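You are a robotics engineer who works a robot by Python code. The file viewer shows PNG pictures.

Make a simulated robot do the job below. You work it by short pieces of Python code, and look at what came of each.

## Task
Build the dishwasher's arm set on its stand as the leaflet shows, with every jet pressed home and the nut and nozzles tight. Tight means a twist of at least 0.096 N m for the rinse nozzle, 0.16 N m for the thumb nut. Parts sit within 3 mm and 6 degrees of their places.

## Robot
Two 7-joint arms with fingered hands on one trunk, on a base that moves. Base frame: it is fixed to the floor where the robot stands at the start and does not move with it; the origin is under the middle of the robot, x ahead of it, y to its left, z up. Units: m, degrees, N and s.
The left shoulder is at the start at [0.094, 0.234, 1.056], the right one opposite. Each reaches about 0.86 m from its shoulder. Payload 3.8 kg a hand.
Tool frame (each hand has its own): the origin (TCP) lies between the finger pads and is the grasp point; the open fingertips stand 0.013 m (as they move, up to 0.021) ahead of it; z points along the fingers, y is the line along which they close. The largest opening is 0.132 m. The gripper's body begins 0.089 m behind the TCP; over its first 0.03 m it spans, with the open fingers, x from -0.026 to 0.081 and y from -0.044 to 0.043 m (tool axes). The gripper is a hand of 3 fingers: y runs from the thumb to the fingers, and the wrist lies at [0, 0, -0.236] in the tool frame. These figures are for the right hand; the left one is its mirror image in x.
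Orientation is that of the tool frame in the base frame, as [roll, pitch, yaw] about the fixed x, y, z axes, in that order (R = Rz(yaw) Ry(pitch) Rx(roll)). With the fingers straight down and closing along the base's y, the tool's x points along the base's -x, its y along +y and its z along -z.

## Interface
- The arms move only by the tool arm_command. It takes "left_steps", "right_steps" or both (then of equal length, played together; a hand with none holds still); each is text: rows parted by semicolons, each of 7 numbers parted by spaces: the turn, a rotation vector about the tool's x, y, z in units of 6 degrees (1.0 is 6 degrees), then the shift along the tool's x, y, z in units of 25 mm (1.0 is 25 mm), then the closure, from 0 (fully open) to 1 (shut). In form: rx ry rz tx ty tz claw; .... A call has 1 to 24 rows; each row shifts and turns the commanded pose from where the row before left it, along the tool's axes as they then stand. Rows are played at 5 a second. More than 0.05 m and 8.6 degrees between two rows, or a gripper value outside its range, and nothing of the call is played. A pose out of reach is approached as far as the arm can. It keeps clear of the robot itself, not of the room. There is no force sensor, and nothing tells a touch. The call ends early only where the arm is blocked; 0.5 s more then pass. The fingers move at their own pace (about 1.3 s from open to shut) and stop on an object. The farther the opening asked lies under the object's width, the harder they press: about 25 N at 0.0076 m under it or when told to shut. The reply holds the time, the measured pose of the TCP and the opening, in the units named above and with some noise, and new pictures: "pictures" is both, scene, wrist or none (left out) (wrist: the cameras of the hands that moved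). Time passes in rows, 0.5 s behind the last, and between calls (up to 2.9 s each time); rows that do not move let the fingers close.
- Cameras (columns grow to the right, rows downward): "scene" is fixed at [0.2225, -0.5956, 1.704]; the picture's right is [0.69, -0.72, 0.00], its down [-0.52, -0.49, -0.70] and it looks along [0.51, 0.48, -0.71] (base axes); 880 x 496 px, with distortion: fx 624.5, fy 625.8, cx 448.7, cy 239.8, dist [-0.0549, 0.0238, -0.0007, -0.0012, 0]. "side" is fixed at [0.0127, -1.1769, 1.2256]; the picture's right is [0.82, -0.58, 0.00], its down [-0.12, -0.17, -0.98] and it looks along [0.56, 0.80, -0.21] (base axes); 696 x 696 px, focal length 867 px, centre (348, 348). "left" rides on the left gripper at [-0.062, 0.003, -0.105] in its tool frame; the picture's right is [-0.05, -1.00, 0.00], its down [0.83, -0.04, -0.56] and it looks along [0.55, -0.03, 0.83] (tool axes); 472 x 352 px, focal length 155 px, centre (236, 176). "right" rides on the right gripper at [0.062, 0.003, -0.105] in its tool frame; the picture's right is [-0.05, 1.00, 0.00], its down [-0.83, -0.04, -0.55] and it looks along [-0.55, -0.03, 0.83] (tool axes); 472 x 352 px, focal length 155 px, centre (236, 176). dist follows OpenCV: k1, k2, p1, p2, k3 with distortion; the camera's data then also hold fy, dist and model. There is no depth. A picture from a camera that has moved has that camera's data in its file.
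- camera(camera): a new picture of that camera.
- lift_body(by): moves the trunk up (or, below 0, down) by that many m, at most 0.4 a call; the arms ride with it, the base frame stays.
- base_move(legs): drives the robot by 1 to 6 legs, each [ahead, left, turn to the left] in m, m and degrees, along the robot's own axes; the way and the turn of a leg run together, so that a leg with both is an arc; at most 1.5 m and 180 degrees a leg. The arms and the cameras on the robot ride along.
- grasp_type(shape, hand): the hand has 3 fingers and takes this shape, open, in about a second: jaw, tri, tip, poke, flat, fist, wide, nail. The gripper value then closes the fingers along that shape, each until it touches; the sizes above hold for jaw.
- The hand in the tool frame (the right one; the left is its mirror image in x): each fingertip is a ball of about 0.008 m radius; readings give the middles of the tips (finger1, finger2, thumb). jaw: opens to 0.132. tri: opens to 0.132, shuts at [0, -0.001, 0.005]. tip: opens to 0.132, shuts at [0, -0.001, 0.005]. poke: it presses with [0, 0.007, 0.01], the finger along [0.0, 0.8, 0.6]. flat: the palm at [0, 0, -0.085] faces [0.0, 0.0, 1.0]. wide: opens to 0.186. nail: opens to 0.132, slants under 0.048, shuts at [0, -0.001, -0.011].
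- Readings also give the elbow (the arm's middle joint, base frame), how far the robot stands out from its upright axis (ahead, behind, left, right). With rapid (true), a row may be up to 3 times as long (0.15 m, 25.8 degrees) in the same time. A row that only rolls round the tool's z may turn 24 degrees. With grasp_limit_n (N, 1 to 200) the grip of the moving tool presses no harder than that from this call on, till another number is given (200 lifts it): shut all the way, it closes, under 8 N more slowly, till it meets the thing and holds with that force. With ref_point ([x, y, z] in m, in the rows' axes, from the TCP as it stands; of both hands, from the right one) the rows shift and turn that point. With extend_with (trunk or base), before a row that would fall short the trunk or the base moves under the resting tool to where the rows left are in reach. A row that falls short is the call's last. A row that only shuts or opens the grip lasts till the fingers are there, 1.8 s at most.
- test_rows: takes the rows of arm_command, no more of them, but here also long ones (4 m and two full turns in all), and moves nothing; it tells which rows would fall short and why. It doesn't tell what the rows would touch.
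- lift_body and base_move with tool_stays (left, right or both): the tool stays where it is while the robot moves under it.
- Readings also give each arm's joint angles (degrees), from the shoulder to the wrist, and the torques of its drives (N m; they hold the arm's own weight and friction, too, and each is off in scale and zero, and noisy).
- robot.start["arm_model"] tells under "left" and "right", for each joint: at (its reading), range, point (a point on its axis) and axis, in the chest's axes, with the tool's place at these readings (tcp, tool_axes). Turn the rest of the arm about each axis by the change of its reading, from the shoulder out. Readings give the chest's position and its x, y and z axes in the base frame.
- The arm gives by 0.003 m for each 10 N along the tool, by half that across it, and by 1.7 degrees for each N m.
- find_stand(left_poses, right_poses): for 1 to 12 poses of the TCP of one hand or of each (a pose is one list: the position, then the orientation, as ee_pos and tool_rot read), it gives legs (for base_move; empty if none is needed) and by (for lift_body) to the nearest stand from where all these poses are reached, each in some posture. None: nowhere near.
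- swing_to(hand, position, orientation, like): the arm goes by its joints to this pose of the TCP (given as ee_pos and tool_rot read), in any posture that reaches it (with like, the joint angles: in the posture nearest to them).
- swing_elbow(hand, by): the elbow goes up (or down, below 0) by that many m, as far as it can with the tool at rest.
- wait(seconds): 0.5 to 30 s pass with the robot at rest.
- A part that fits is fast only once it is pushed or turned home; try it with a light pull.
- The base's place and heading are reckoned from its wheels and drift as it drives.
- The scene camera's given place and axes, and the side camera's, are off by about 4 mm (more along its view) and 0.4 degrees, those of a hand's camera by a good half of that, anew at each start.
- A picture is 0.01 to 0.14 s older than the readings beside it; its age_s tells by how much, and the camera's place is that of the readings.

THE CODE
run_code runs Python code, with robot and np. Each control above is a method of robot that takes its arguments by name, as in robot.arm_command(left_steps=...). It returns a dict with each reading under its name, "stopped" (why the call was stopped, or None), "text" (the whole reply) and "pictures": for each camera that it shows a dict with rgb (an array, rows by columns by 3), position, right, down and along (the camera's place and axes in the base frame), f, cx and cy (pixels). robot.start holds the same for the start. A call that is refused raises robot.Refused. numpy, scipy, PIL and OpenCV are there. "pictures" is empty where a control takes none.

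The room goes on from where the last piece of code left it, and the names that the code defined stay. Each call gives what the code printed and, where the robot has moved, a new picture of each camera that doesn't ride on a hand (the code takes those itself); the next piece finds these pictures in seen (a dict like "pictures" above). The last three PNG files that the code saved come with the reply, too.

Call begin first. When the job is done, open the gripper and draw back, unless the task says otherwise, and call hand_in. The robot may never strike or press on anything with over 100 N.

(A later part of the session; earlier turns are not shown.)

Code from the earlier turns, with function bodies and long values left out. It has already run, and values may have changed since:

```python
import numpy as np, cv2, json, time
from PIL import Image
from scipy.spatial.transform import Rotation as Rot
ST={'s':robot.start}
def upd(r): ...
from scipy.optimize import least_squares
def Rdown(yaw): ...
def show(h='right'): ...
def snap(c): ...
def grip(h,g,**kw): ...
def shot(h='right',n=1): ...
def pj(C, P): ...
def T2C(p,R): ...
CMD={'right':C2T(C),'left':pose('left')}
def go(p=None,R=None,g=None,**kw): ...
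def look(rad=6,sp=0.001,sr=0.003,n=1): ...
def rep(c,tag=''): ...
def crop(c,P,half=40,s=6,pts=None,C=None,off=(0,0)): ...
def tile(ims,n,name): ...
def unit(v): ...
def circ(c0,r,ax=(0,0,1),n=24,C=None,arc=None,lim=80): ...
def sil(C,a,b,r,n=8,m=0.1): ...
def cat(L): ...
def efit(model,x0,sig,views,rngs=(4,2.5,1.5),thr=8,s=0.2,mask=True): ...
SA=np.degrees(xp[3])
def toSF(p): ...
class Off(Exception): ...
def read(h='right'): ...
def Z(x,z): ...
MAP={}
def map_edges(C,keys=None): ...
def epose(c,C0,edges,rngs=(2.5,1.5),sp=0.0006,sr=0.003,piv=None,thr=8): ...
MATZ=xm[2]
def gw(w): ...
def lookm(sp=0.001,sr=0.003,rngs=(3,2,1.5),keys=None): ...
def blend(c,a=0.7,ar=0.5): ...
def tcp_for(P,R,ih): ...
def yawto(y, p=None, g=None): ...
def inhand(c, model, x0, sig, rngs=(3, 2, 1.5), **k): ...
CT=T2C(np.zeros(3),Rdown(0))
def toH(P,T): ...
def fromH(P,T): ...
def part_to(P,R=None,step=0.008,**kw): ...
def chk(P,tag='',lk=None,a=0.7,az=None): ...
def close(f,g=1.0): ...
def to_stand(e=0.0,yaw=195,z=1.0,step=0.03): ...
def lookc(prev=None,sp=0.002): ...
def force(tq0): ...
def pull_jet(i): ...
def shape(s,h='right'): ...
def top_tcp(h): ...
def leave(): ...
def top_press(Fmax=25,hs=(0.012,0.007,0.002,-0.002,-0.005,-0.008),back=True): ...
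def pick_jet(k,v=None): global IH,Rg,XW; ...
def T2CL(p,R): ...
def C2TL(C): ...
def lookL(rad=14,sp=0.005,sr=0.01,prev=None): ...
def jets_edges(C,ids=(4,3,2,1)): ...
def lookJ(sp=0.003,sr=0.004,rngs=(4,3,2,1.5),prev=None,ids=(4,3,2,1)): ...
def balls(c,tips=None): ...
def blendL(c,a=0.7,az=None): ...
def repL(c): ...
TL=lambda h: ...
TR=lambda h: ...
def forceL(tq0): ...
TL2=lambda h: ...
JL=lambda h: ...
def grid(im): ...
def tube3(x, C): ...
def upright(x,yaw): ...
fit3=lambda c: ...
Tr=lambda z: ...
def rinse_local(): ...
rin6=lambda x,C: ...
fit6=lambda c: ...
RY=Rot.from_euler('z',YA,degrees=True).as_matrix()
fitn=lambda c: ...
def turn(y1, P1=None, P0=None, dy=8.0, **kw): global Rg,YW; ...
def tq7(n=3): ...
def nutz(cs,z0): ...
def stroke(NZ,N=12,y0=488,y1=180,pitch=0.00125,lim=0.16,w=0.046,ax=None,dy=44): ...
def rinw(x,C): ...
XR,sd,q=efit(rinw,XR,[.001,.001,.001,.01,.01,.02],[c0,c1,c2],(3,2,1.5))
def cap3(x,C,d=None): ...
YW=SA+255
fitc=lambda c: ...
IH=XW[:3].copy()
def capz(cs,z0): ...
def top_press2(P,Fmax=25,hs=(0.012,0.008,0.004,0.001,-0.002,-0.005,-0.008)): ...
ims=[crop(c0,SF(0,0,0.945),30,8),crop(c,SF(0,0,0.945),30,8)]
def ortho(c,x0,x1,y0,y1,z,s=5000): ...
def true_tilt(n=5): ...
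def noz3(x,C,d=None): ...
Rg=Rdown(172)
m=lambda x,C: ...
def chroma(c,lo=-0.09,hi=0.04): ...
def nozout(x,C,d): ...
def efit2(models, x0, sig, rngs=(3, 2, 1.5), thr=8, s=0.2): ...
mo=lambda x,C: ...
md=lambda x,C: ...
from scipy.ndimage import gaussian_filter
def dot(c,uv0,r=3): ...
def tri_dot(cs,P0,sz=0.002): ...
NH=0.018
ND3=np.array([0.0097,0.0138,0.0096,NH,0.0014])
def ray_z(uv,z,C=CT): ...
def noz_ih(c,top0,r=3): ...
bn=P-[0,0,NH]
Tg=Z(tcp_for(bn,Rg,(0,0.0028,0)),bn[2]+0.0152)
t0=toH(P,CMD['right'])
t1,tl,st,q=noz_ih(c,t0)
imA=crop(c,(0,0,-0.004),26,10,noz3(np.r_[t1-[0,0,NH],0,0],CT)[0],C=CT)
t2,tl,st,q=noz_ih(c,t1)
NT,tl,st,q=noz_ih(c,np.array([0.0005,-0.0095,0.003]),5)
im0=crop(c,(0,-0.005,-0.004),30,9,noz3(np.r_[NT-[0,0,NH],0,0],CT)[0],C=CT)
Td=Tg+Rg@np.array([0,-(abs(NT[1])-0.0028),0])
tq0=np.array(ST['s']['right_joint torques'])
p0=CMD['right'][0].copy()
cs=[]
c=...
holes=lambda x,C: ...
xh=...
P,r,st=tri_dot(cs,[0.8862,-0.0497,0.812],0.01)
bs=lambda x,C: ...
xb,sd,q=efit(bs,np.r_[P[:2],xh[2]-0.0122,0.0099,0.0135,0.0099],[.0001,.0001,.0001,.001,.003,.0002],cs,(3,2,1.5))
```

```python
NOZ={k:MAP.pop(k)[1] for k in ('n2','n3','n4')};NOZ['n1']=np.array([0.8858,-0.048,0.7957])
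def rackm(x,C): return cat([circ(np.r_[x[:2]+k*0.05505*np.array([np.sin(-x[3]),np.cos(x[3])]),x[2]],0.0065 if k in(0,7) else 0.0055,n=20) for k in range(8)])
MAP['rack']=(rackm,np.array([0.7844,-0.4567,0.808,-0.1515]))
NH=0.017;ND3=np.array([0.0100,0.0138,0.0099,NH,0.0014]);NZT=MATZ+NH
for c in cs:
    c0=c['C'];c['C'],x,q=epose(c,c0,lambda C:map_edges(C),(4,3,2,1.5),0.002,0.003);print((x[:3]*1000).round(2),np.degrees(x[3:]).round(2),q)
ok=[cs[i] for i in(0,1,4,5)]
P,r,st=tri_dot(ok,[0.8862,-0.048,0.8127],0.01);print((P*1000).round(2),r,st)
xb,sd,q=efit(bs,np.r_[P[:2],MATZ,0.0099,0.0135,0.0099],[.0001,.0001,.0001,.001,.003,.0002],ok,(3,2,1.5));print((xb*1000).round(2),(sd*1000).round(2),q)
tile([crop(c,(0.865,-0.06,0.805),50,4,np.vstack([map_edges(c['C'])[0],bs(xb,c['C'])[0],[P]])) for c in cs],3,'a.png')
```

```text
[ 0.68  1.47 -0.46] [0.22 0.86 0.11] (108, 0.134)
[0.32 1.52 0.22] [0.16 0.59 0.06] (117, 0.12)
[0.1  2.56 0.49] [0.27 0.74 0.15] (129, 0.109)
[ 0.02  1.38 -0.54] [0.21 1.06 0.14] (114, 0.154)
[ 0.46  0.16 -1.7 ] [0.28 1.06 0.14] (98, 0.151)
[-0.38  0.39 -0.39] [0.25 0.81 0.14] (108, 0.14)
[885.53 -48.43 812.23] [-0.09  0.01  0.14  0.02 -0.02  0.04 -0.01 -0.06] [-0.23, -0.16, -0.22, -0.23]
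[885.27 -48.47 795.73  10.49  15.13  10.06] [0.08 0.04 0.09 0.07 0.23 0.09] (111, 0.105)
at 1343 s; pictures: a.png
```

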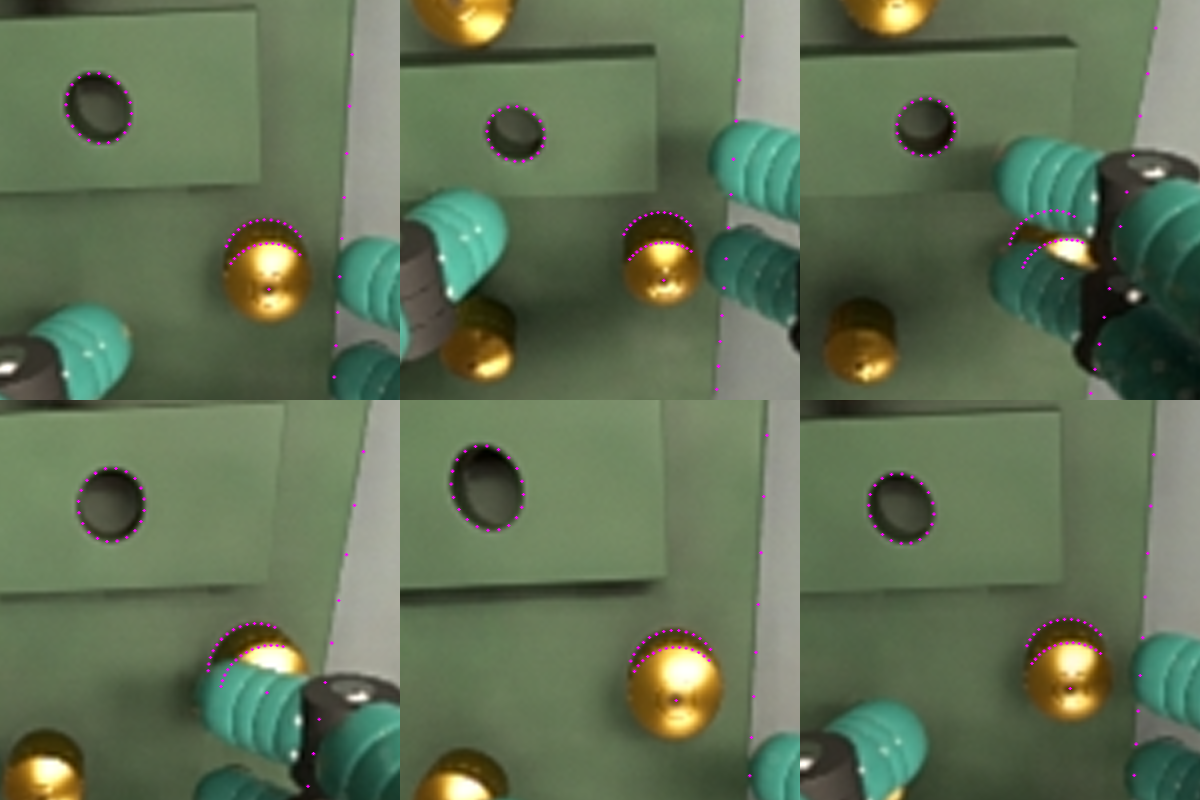

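```python
NH=0.0166;ND3=np.array([0.0102,0.0143,0.0100,NH,0.0014]);NZT=MATZ+NH
def pick_noz(k,yaw,off=(0,0),w=0.030,hg=0.0155):
    global Rg,NT,IH
    b=NOZ[k].copy();Rg=Rdown(yaw);T=lambda z:Z(tcp_for(Z(b,0),Rg,(0,0.0026,0)),z)+np.r_[off,0]
    if CMD['right'][0][2]<0.86: go(Z(CMD['right'][0],0.865),step=0.015)
    yawto(yaw,T(0.875),gw(w));c=lookm(0.003,0.005,(5,3,2,1.5));rep(c);blend(c,0.9,0.8);cs=[]
    for z,a in((0.845,0.6),(0.829,0.4)):
        go(T(z),Rg,step=0.012);c=lookm(0.0015);rep(c);blend(c,a,0.5);cs.append(c)
        if c['n'][1]>0.25 or c['n'][0]<40: raise Off('poor fix')
    P,r,st=tri_dot(cs,Z(b,NZT),0.0001);print('nozzle',((P-Z(b,NZT))*1000).round(2),r,st)
    if np.linalg.norm(P[:2]-b[:2])>0.0025: raise Off('nozzle not where expected')
    b[:2]=P[:2];NOZ[k]=b;tq0=np.array(ST['s']['right_joint torques']);zg=MATZ+hg
    go(T(zg+0.004),step=0.004);c=lookm();rep(c,'F %.1f'%force(tq0));p,R=CMD['right'];CMD['right']=(p+0.4*(c['T'][0]-p),R)
    go(T(zg),step=0.002);c=lookm();F=force(tq0);rep(c,'F %.1f'%F)
    t0=toH(P,c['T']);t1,tl,st,q=noz_ih(c,t0);print('before',(t0*1000).round(2),(t1*1000).round(2),tl,st,q)
    imA=crop(c,(0,0,-0.004),36,8,noz3(np.r_[t1-[0,0,NH],0,0],CT)[0],C=CT);Image.fromarray(imA).save('a.png')
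    if np.linalg.norm(t1[:2]-t0[:2])>0.0015 or abs(c['T'][0][2]-zg)>0.0013 or F>3: raise Off('not on the nozzle')
    close(14);c=lookm();t1[2]=toH(P,c['T'])[2]*0.5+t1[2]*0.5;t2,tl,st,q=noz_ih(c,np.array([0,-0.0028,t1[2]]),4);print('ih',(t2*1000).round(2),tl,st,q)
    go(CMD['right'][0]+[0,0,0.014],step=0.003);go(CMD['right'][0]+[0,0,0.03],step=0.01);c=shot();NT,tl,st,q=noz_ih(c,t2);print('ih',(NT*1000).round(2),tl,st,q,c['tips'],c['open'])
    tile([imA,crop(c,(0,0,-0.004),36,8,noz3(np.r_[NT-[0,0,NH],0,0],CT)[0],C=CT)],2,'a.png');IH=NT-[0,0,NH]
NOZ['n1'][:2]=P[:2];pick_noz('n1',372)
```

```text
[883.9  -45.74 874.78] [-0.07 -0.17 12.31] n (153, 0.157) cam-cmd [-1.09  0.15 -0.22] [-0.17  0.07  0.31]
 [885.07 -45.02 846.01] [ 0.29  0.15 11.76] n (152, 0.155) cam-cmd [0.09 0.87 1.01] [ 0.15 -0.29 -0.23]
 [885.07 -45.39 829.  ] [ 0.27  0.15 11.71] n (139, 0.13) cam-cmd [0.09 0.5  0.  ] [ 0.15 -0.27 -0.29]
nozzle [-2.52 -0.56  0.  ] [-0.01  0.09  0.01 -0.09] [-0.03, -0.1]
Traceback (most recent call last):
  File "code126", line 21, in <module>
    NOZ['n1'][:2]=P[:2];pick_noz('n1',372)
                        ~~~~~~~~^^^^^^^^^^
  File "code126", line 11, in pick_noz
    if np.linalg.norm(P[:2]-b[:2])>0.0025: raise Off('nozzle not where expected')
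                                           ^^^^^^^^^^^^^^^^^^^^^^^^^^^^^^^^^^^^^^
Off: nozzle not where expected
at 1351 s; pictures: scene, side
```

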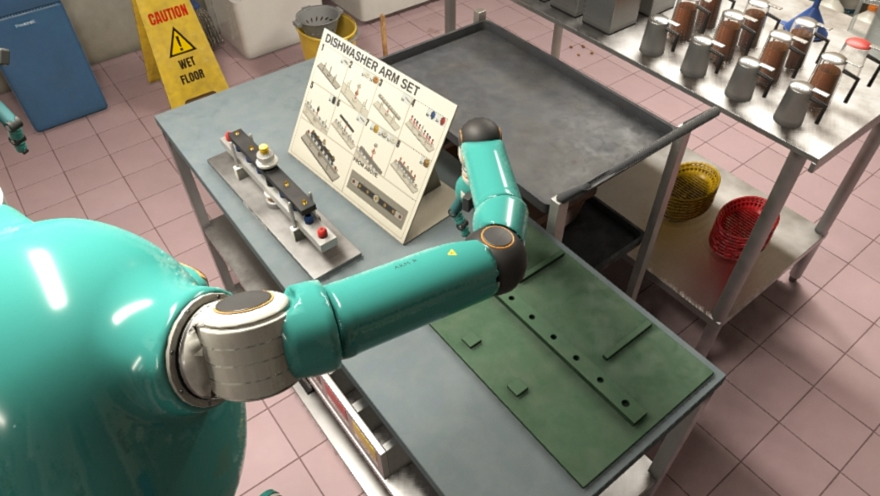

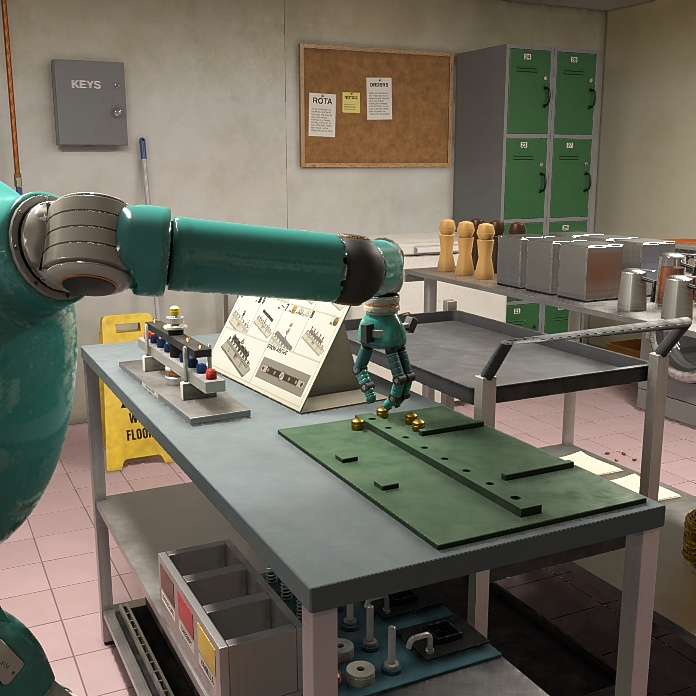

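```python
c=lookm();b=NOZ['n1']
Image.fromarray(crop(c,Z(b,NZT-0.005),25,16,noz3(np.r_[b[:2],MATZ,0,0],c['C'])[0])).save('a.png')
```

```text
at 1351 s; pictures: a.png
```

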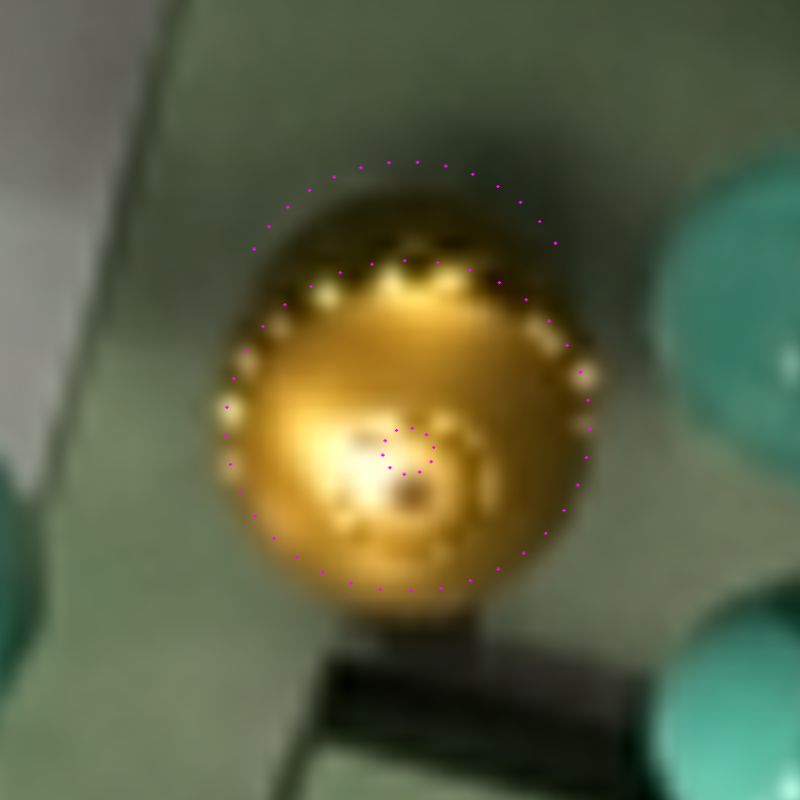

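```python
vs=[c]
for yw in (300,240):
    go(Z(CMD['right'][0],0.842),step=0.01);yawto(yw,Z(tcp_for(Z(b,0),Rdown(yw),(0,0.0026,0)),0.842));c=lookm(0.0015);rep(c);vs.append(c)
allv=ok+vs
U=[dot(c,pj(c['C'],np.array([0.8843,-0.0487,0.8143]))[0],2.5) for c in allv]
s=least_squares(lambda P:np.concatenate([(pj(c['C'],P)[0]-u[0])/0.35 for c,u in zip(allv,U)]),[0.8843,-0.0487,0.8143],loss='soft_l1',x_scale=0.001);P=s.x;print((P*1000).round(2),(s.fun*0.35).round(2),[round(u[1],2) for u in U])
bs2=lambda x,C:cat([circ(x[:3],x[3],n=14,C=C,arc='near',lim=60),circ(x[:3]+[0,0,x[4]],x[5],n=14,C=C,arc='near',lim=50),circ(x[:3]+[0,0,x[4]],x[5],n=14,C=C,arc='far',lim=50)])
xb,sd,q=efit(bs2,np.r_[P[:2],MATZ,0.0097,0.0138,0.0099],[.0005,.0005,.0001,.001,.003,.001],allv,(3,2,1.5));print((xb*1000).round(2),(sd*1000).round(2),q)
tile([crop(c,xb[:3]+[0,0,0.008],20,9,np.vstack([bs2(xb,c['C'])[0],[P]])) for c in allv],4,'a.png')
```

```text
[887.79 -46.25 842.71] [  0.    -0.16 -60.01] n (72, 0.065) cam-cmd [0.01 0.88 0.71] [-0.16 -0.   -0.01]
 [887.9  -48.79 842.91] [   0.19   -0.19 -119.96] n (48, 0.126) cam-cmd [0.12 0.94 0.91] [-0.19 -0.19  0.04]
[884.48 -48.37 815.14] [-0.05  0.26  0.26  0.78 -0.03 -0.21  0.06  0.21 -0.41 -0.19  0.57 -0.25  0.37 -0.5 ] [-0.23, -0.16, -0.22, -0.23, -0.09, -0.08, -0.25]
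[884.4  -48.54 795.8    9.74  14.     8.99] [0.03 0.03 0.09 0.04 0.12 0.02] (254, 0.259)
at 1357 s; pictures: scene, side, a.png
```

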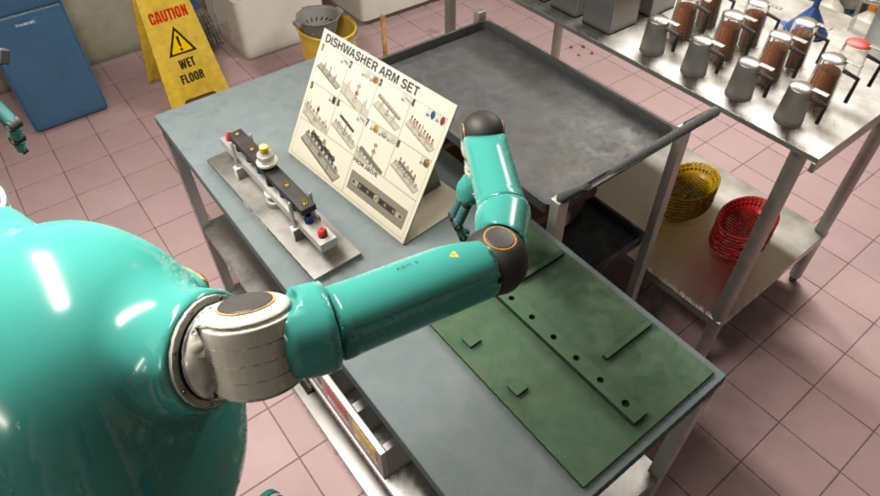

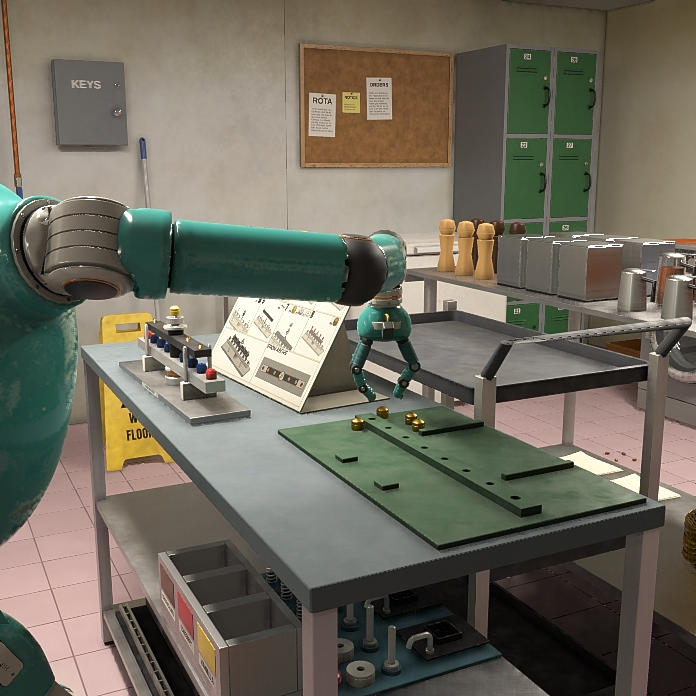

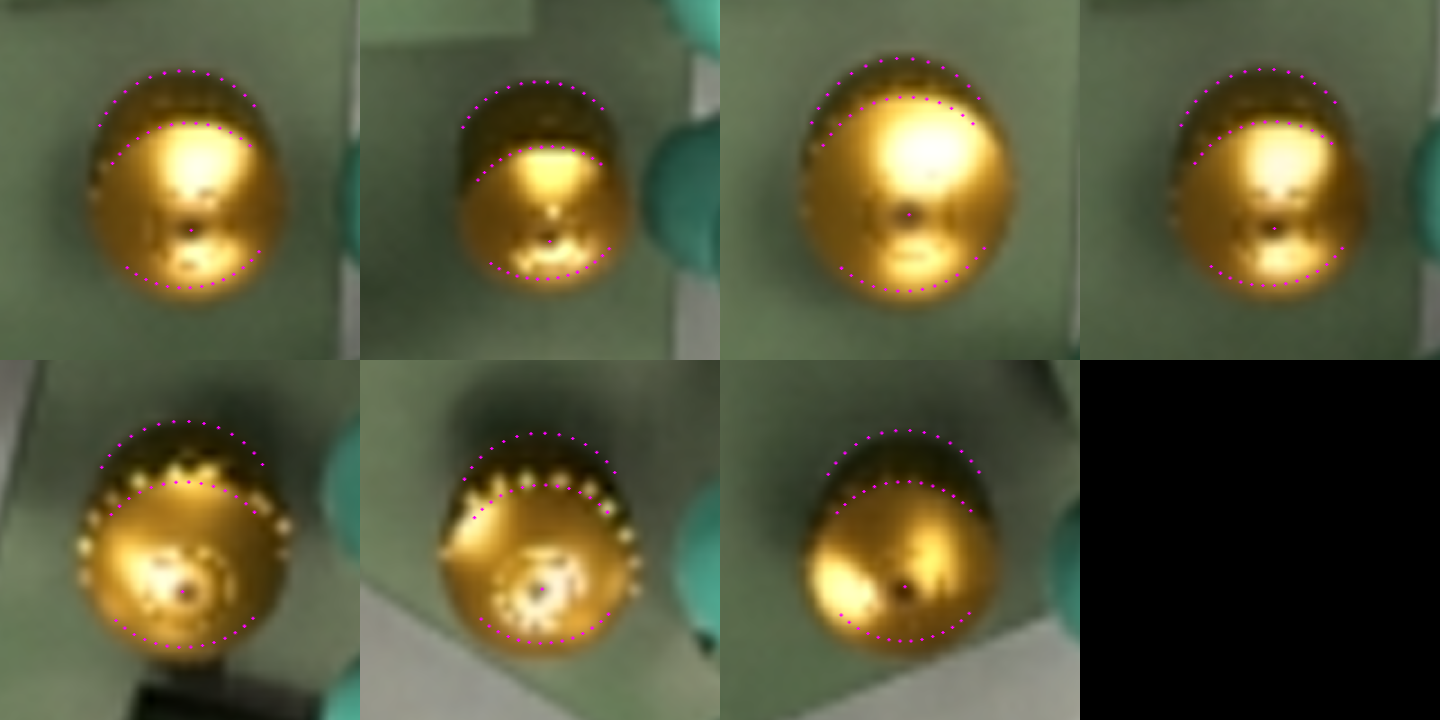

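```python
NH=0.0192;ND3=np.array([0.0098,0.0142,0.0096,NH,0.0014]);NZT=MATZ+NH
NOZ['n1'][:2]=P[:2];pick_noz('n1',372)
```

```text
[883.61 -45.13 875.97] [-0.03  0.06 12.23] n (154, 0.168) cam-cmd [-0.33  0.7   0.97] [0.06 0.03 0.23]
 [883.83 -45.41 845.62] [ 0.02  0.06 12.06] n (150, 0.153) cam-cmd [-0.11  0.42  0.62] [ 0.06 -0.02  0.06]
 [883.39 -45.85 828.55] [-0.03  0.08 12.03] n (136, 0.168) cam-cmd [-0.55 -0.03 -0.45] [0.08 0.03 0.03]
nozzle [-0.09 -0.4  -0.  ] [-0.08 -0.09  0.07  0.09] [-0.06, -0.12]
F -0.8 [883.68 -46.47 814.96] [ 0.04  0.03 12.05] n (134, 0.162) cam-cmd [-0.18 -0.25 -0.3 ] [-0.01 -0.05  0.04]
F -0.1 [883.84 -46.47 811.45] [ 0.01  0.07 12.01] n (133, 0.139) cam-cmd [-0.02 -0.25  0.19] [ 0.03 -0.02 -0.  ]
before [ 0.07 -2.36  3.51] [ 0.17 -2.19  3.51] [ 0.0048 -0.0016] -0.17 (8, 0.04)
closed 0.0103 [[0.0115, 0.0124, 0.0054], [-0.0124, 0.0126, 0.0054], [0.0005, -0.0137, 0.0041]]
ih [-0.44 -2.73  3.48] [0.0203 0.0026] -0.15 (3, 0.041)
ih [-0.44 -2.73  3.48] [ 0.0341 -0.0251] -0.15 (9, 0.084) [[0.0115, 0.0124, 0.0054], [-0.0124, 0.0126, 0.0054], [0.0005, -0.0137, 0.0041]] 0.0103
at 1370 s; pictures: scene, side, a.png
```

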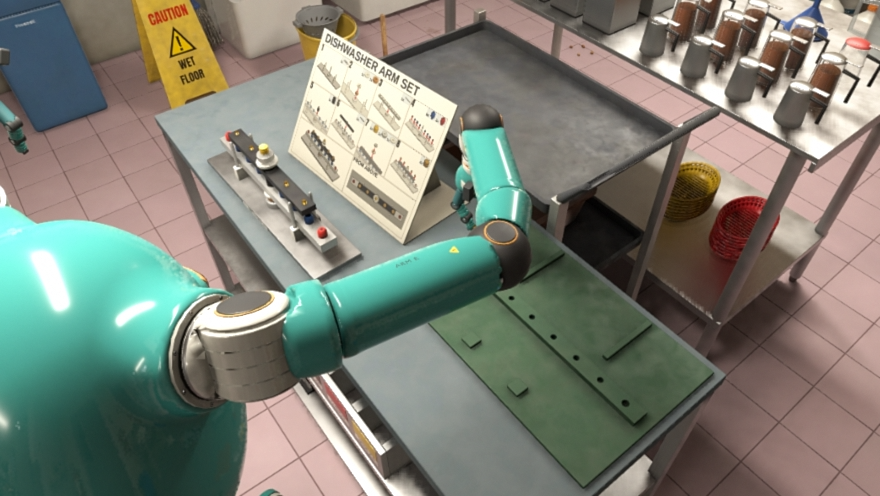

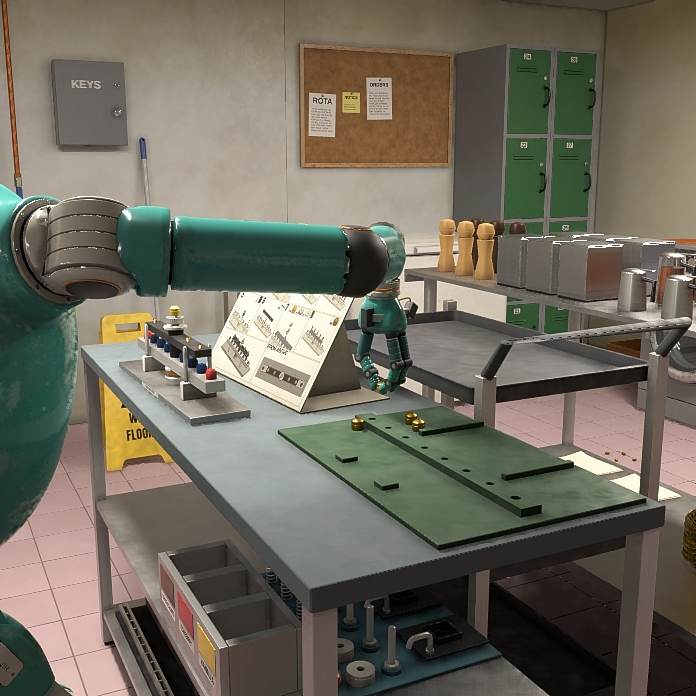

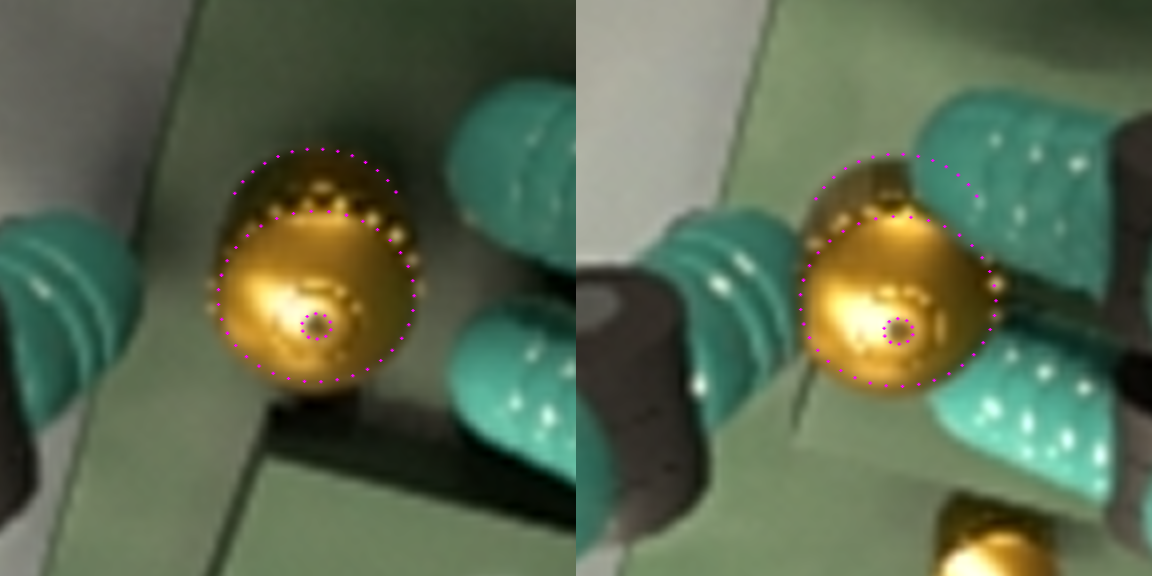

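```python
def studP(x,e):
    R=RY@Rot.from_rotvec(x[3:6]).as_matrix();return x[:3]+R@np.array([-e,0,0])
def studm(x,C): return cat([circ(Z(x,x[2]+0.008),x[3],n=20),sil(C,Z(x,x[2]),Z(x,x[2]+0.008),x[4],4,0.15)])
def hover_noz(e):
    global YW,Rg,NT,IH,XR,SB
    to_stand(0.6*e,195);SB=studP(XR,e);YW=SA+262;Rg=Rdown(YW);yawto(YW,Z(SB,1.0));cs=[];ts=[]
    c=look();blend(c,0.8,0.7)
    part_to(Z(SB,0.95),step=0.02);c=look();rep(c);blend(c,0.6,0.5);cs.append(c);ts.append(noz_ih(c,NT))
    part_to(Z(SB,0.937),step=0.01);c=look();rep(c);blend(c,0.3,0.3);cs.append(c);ts.append(noz_ih(c,NT))
    for y in(SA+442,YW+(ST['s']['right_joint angles'][6]+156)):
        turn(y,Z(SB,0.937));c=look();rep(c);ts.append(noz_ih(c,NT))
        if c['n']>12: cs.append(c)
    for t in ts: print('  ih',(t[0]*1000).round(2),t[1].round(3),t[2],t[3])
    NT=np.median([t[0] for t in ts[-3:]],0);IH=NT-[0,0,NH]
    XR,sd,q=efit(rinw,XR,[.0005,.0005,.0003,.004,.004,.02],cs,(3,2,1.5));print('bar',(toSF(XR[:3])*1000).round(2),np.degrees(XR[3:]).round(2),q);SB=studP(XR,e)
    x,sd,q=efit(studm,np.r_[SB,0.003,0.0033],[.001,.001,.0003,.0003,.0003],cs,(2,1.5));print('stud',((x[:3]-SB)*1000).round(2),x[3:],q);SB=Z((SB+x[:3])/2,SB[2])
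    tile([crop(c,Z(SB,0.915),36,6,np.vstack([studm(np.r_[SB,x[3:]],c['C'])[0]])) for c in cs],4,'a.png');show()
hover_noz(-0.075)
```

```text
n 66
fix [-0.5 -4.5  1.6] -0.48
 [683.02 276.97 965.34] [  -0.05   -0.25 -104.61] n 43 cam-cmd [ 0.25  0.16 -0.38] [-0.25  0.05 -0.12]
 [682.79 277.31 952.97] [  -0.04   -0.24 -104.12] n 42 cam-cmd [0.02 0.5  0.24] [-0.24  0.04  0.37]
 [676.67 278.62 952.2 ] [-0.08  0.03 75.77] n 38 cam-cmd [-1.02 -0.4  -0.52] [0.03 0.08 0.26]
 [677.62 276.12 952.36] [ -0.12   0.14 132.58] n 49 cam-cmd [-0.3  -0.27 -0.36] [ 0.14  0.12 -0.03]
  ih [-0.66 -2.72  3.48] [ 0.024 -0.023] -0.17 (9, 0.028)
  ih [-0.66 -2.72  3.48] [ 0.016 -0.012] -0.18 (9, 0.179)
  ih [-0.79 -3.1   3.48] [-0.003 -0.01 ] -0.19 (9, 0.187)
  ih [-0.56 -3.01  3.48] [ 0.008 -0.046] -0.22 (8, 0.044)
bar [  0.58  -0.02 900.04] [ 1.01 -0.07 -0.47] (321, 0.188)
stud [-0.16  0.06 -0.04] [0.003  0.0029] (100, 0.248)
right [0.6744, 0.3223, 0.9522] [180.0, -0.1, 138.9] open 0.0099 q [79.4, 85.1, -45.8, 112.2, -83.0, 96.7, -155.0] elb [0.5611, 0.0454, 1.1475]
at 1392 s; pictures: scene, side, a.png
```

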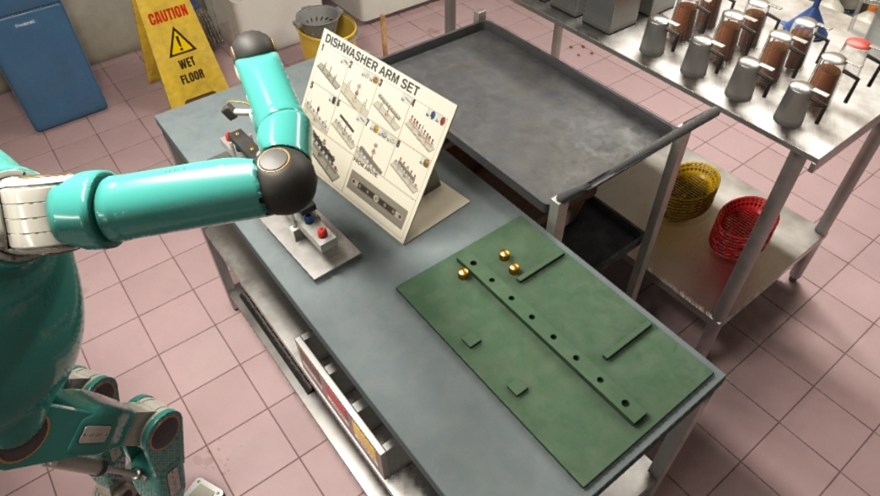

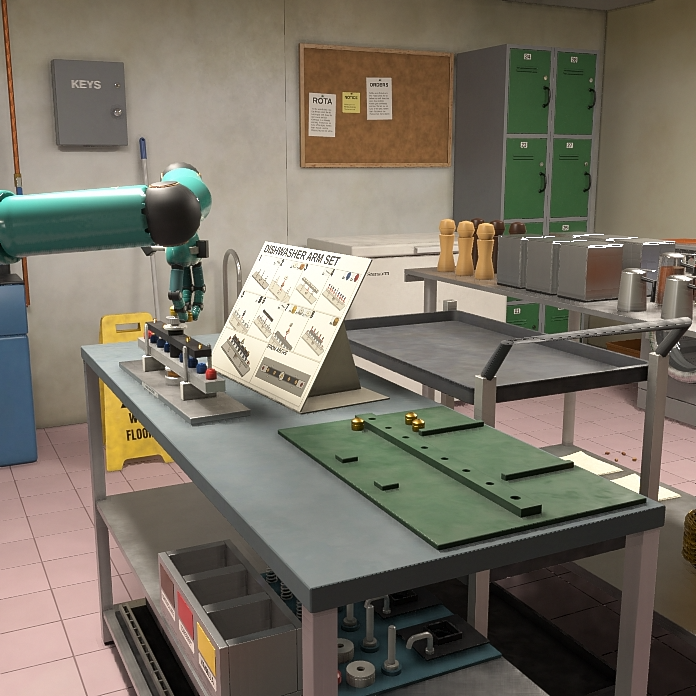

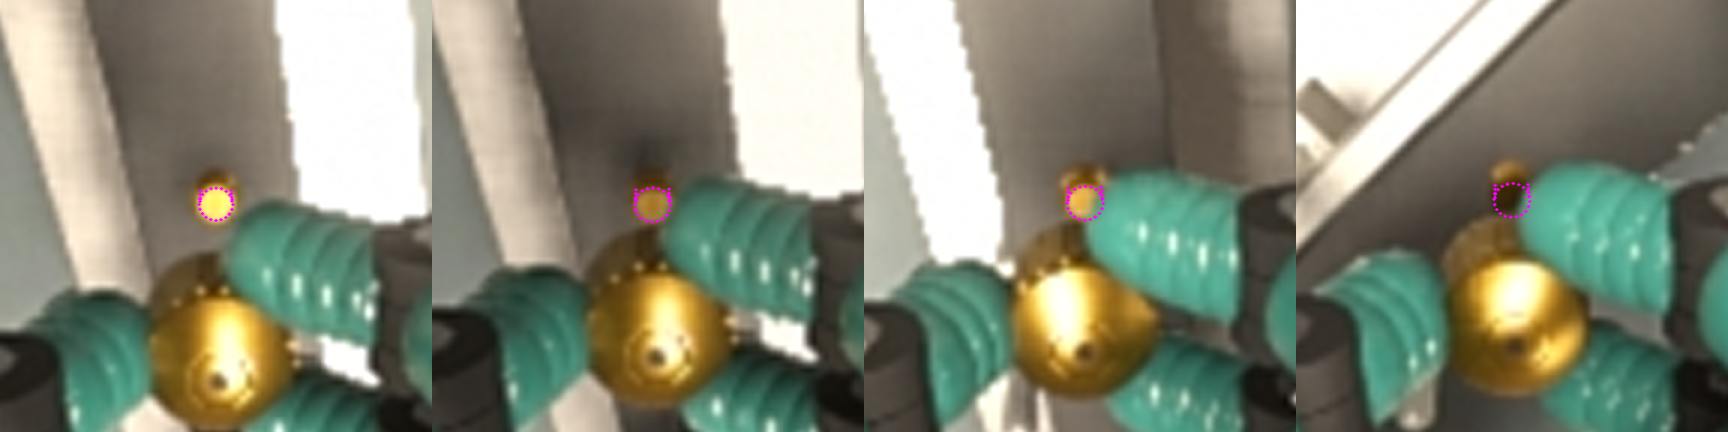

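```python
def seat_noz():
    global tq0,IH
    for z,a in((0.92,0.5),(0.9115,0.3)):
        part_to(Z(SB,z),step=0.006);c=chk(Z(SB,z),z,a=a)
    t0=noz_ih(c,NT)[0];tq0=np.array(ST['s']['right_joint torques']);ims=[]
    for h in np.arange(0.009,-0.0005,-0.0015):
        P=Z(SB,SB[2]+h);part_to(P,step=0.002,tol=0.012);c=lookc(c);t=noz_ih(c,t0)[0];e=fromH(IH,c['T'])-P;F=force(tq0)
        print('h %.1f'%(h*1000),(e*1000).round(2),'n',c['n'],'F %.1f'%F,'ih',((t-t0)*1000).round(2))
        ims.append(crop(c,(0,0,-0.008),30,6,None,C=CT))
        if e[2]>0.0014 and F>1.5 or F>3 or np.linalg.norm((t-t0)[:2])>0.001: break
    tile(ims[-8:],4,'a.png');return h+e[2]
IH[1]+=0.0002;hN=seat_noz();print(hN)
ss=np.mean([snap('side')['rgb'] for i in range(3)],0).astype('u1');Image.fromarray(cv2.resize(ss[290:370,150:230],None,fx=10,fy=10,interpolation=cv2.INTER_CUBIC)).save('b.png')
```

```text
0.92 part err [-0.82  0.72 -0.34] tilt [-0.07  0.11] n 46 open 0.01 tq [10.27, 5.6, 5.02, -1.0, 0.04, 0.03, -0.17]
0.9115 part err [ 0.33 -0.65  0.03] tilt [-0.13  0.16] n 45 open 0.0101 tq [10.22, 5.57, 4.83, -0.74, -0.13, -0.01, -0.07]
h 9.0 [ 0.33 -0.58 -0.51] n 44 F -0.4 ih [0. 0. 0.]
h 7.5 [ 0.34 -0.58 -0.09] n 43 F -0.3 ih [0. 0. 0.]
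h 6.0 [ 0.37 -0.48  0.22] n 42 F -0.0 ih [-0.11  0.01  0.  ]
h 4.5 [ 0.42 -0.55 -0.38] n 40 F -0.2 ih [-0.11  0.01  0.  ]
h 3.0 [-0.11  0.06  0.33] n 39 F -0.0 ih [-0.43  0.31  0.  ]
h 1.5 [-0.2  -0.1   0.66] n 40 F 0.6 ih [-0.54  0.41  0.  ]
h 0.0 [-0.16 -0.38  0.23] n 38 F 1.2 ih [-0.75  0.61  0.  ]
0.00022944234420097138
at 1397 s; pictures: scene, side, a.png, b.png
```

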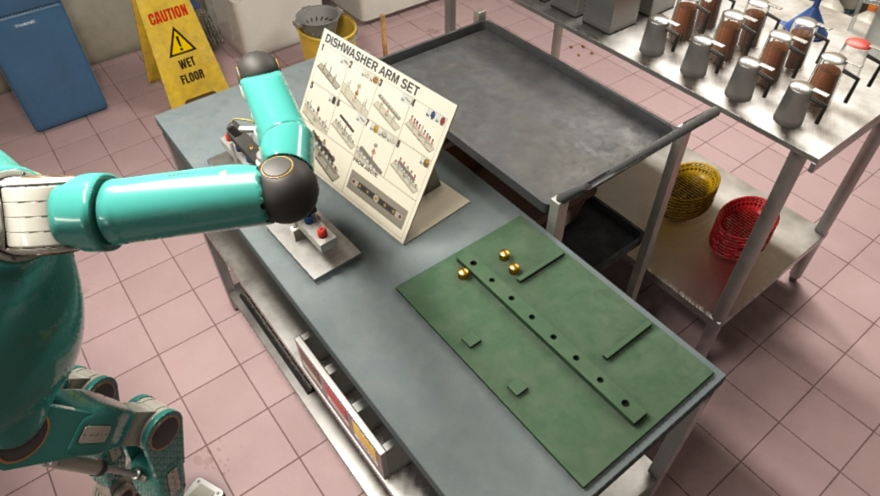

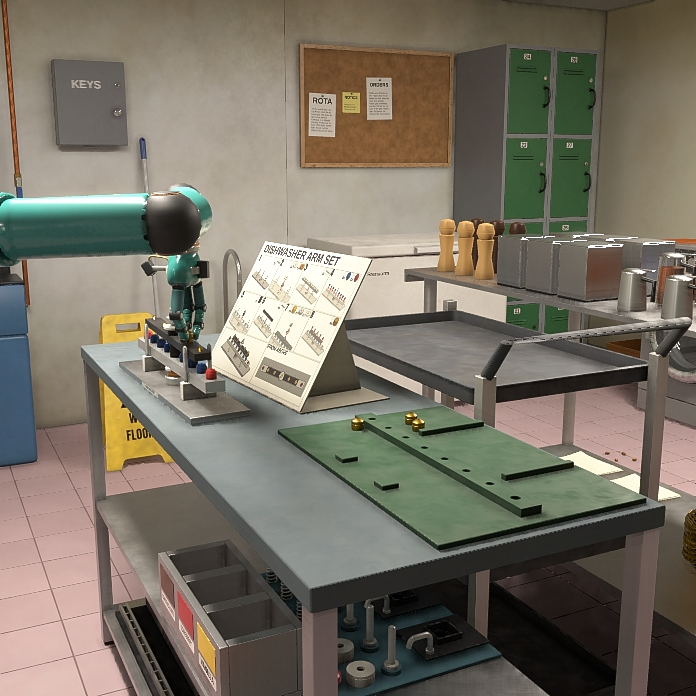

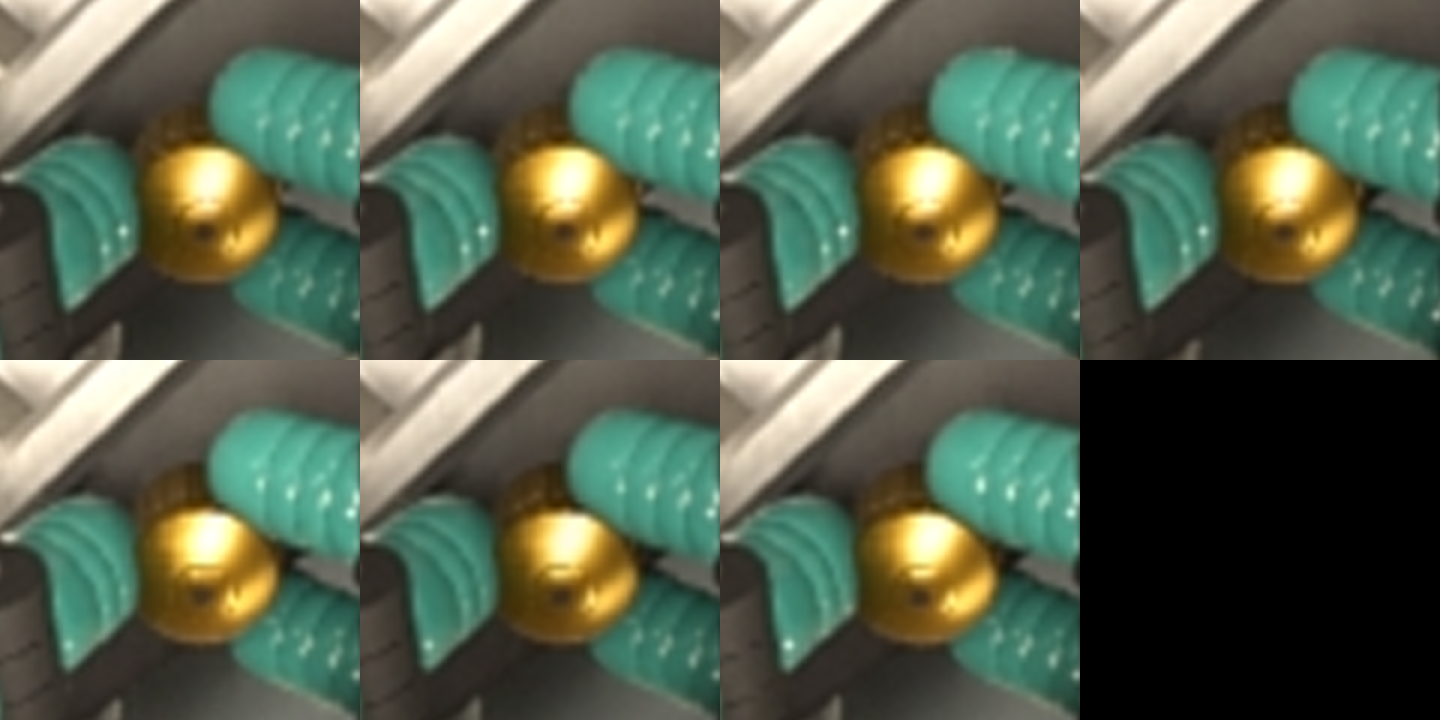

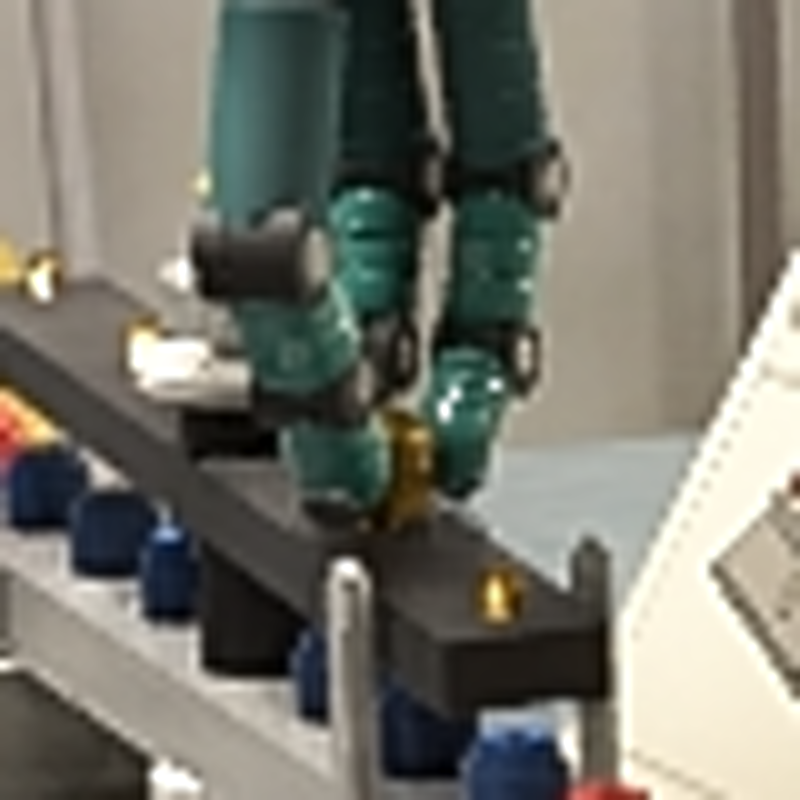

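```python
SREF=s['rgb'].copy()
def side_avg(n=2): return np.mean([snap('side')['rgb'] for i in range(n)],0)
def shift_y(im,box,ref=None):
    ref=SREF if ref is None else ref;x0,x1,y0,y1=box
    f=lambda a:cv2.resize(a.astype('f4'),None,fx=8,fy=8,interpolation=cv2.INTER_CUBIC)
    m=cv2.matchTemplate(f(im[y0-7:y1+7,x0-2:x1+2]),f(ref[y0:y1,x0:x1]),cv2.TM_CCOEFF_NORMED);i=np.unravel_index(m.argmax(),m.shape)
    return (i[1]/8-2,i[0]/8-7,float(m.max()))
def pitch(im=None):
    im=side_avg() if im is None else im
    a=shift_y(im,(200,208,347,359));b_=shift_y(im,(149,160,316,326))
    return 'near end %.1f mm (dx %.1f, %.2f), far end %.1f mm (dx %.1f, %.2f)'%(-a[1]*1.8,a[0]*1.8,a[2],-b_[1]*2.1,b_[0]*2.1,b_[2])
print(pitch());ims=[]
for h in(0.002,0.0035,0.0045):
    part_to(Z(SB,SB[2]+h),step=0.002,tol=0.012);c=lookc();im=side_avg();print(h,((fromH(IH,c['T'])-SB)*1000).round(2),'F %.1f'%force(tq0),pitch(im),((noz_ih(c,NT)[0]-NT)*1000).round(2))
    ims.append(cv2.resize(im[305:375,140:220].astype('u1'),None,fx=6,fy=6,interpolation=cv2.INTER_CUBIC))
tile([cv2.resize(SREF[305:375,140:220],None,fx=6,fy=6,interpolation=cv2.INTER_CUBIC)]+ims,2,'a.png')
```

```text
Traceback (most recent call last):
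  File "code132", line 1, in <module>
    SREF=s['rgb'].copy()
         ~^^^^^^^
KeyError: 'rgb'
at 1397 s; pictures: none, as the robot has not moved
```

```python
def side_avg(n=2): return np.mean([snap('side')['rgb'] for i in range(n)],0)
SREF=side_avg(3);POFF=[-5.4,5.8]
def shift_y(im,box,ref=None):
    ref=SREF if ref is None else ref;x0,x1,y0,y1=box
    f=lambda a:cv2.resize(a.astype('f4'),None,fx=8,fy=8,interpolation=cv2.INTER_CUBIC)
    m=cv2.matchTemplate(f(im[y0-7:y1+7,x0-2:x1+2]),f(ref[y0:y1,x0:x1]),cv2.TM_CCOEFF_NORMED);i=np.unravel_index(m.argmax(),m.shape)
    return (i[1]/8-2,i[0]/8-7,float(m.max()))
BOX=[(195,205,345,359),(149,159,313,322)]
def pitch(im=None):
    im=side_avg() if im is None else im
    a=shift_y(im,BOX[0]);b_=shift_y(im,BOX[1])
    return 'near end %.1f mm (dx %.1f, %.2f), far end %.1f mm (dx %.1f, %.2f)'%(POFF[0]-a[1]*1.8,a[0]*1.8,a[2],POFF[1]-b_[1]*2.1,b_[0]*2.1,b_[2])
ims=[]
for h in(0.002,0.0035,0.0045):
    part_to(Z(SB,SB[2]+h),step=0.002,tol=0.012);c=lookc();im=side_avg();print(h,((fromH(IH,c['T'])-SB)*1000).round(2),'F %.1f'%force(tq0),pitch(im),((noz_ih(c,NT)[0]-NT)*1000).round(2))
    ims.append(cv2.resize(im[305:375,140:220].astype('u1'),None,fx=7,fy=7,interpolation=cv2.INTER_CUBIC))
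tile([cv2.resize(SREF[305:375,140:220].astype('u1'),None,fx=7,fy=7,interpolation=cv2.INTER_CUBIC)]+ims,2,'a.png')
```

```text
0.002 [-0.27 -0.12  1.17] F -1.3 near end -3.6 mm (dx -0.2, 0.98), far end 3.4 mm (dx 0.0, 0.96) [-0.42  0.88  0.  ]
0.0035 [-0.3  -0.02  2.98] F -1.3 near end -0.9 mm (dx -0.2, 0.95), far end -0.5 mm (dx -0.3, 0.94) [-0.42  0.69  0.  ]
0.0045 [0.21 0.07 4.05] F -1.8 near end 1.3 mm (dx 0.5, 0.93), far end -2.1 mm (dx -0.5, 0.88) [-0.32  0.59  0.  ]
at 1399 s; pictures: scene, side, a.png
```

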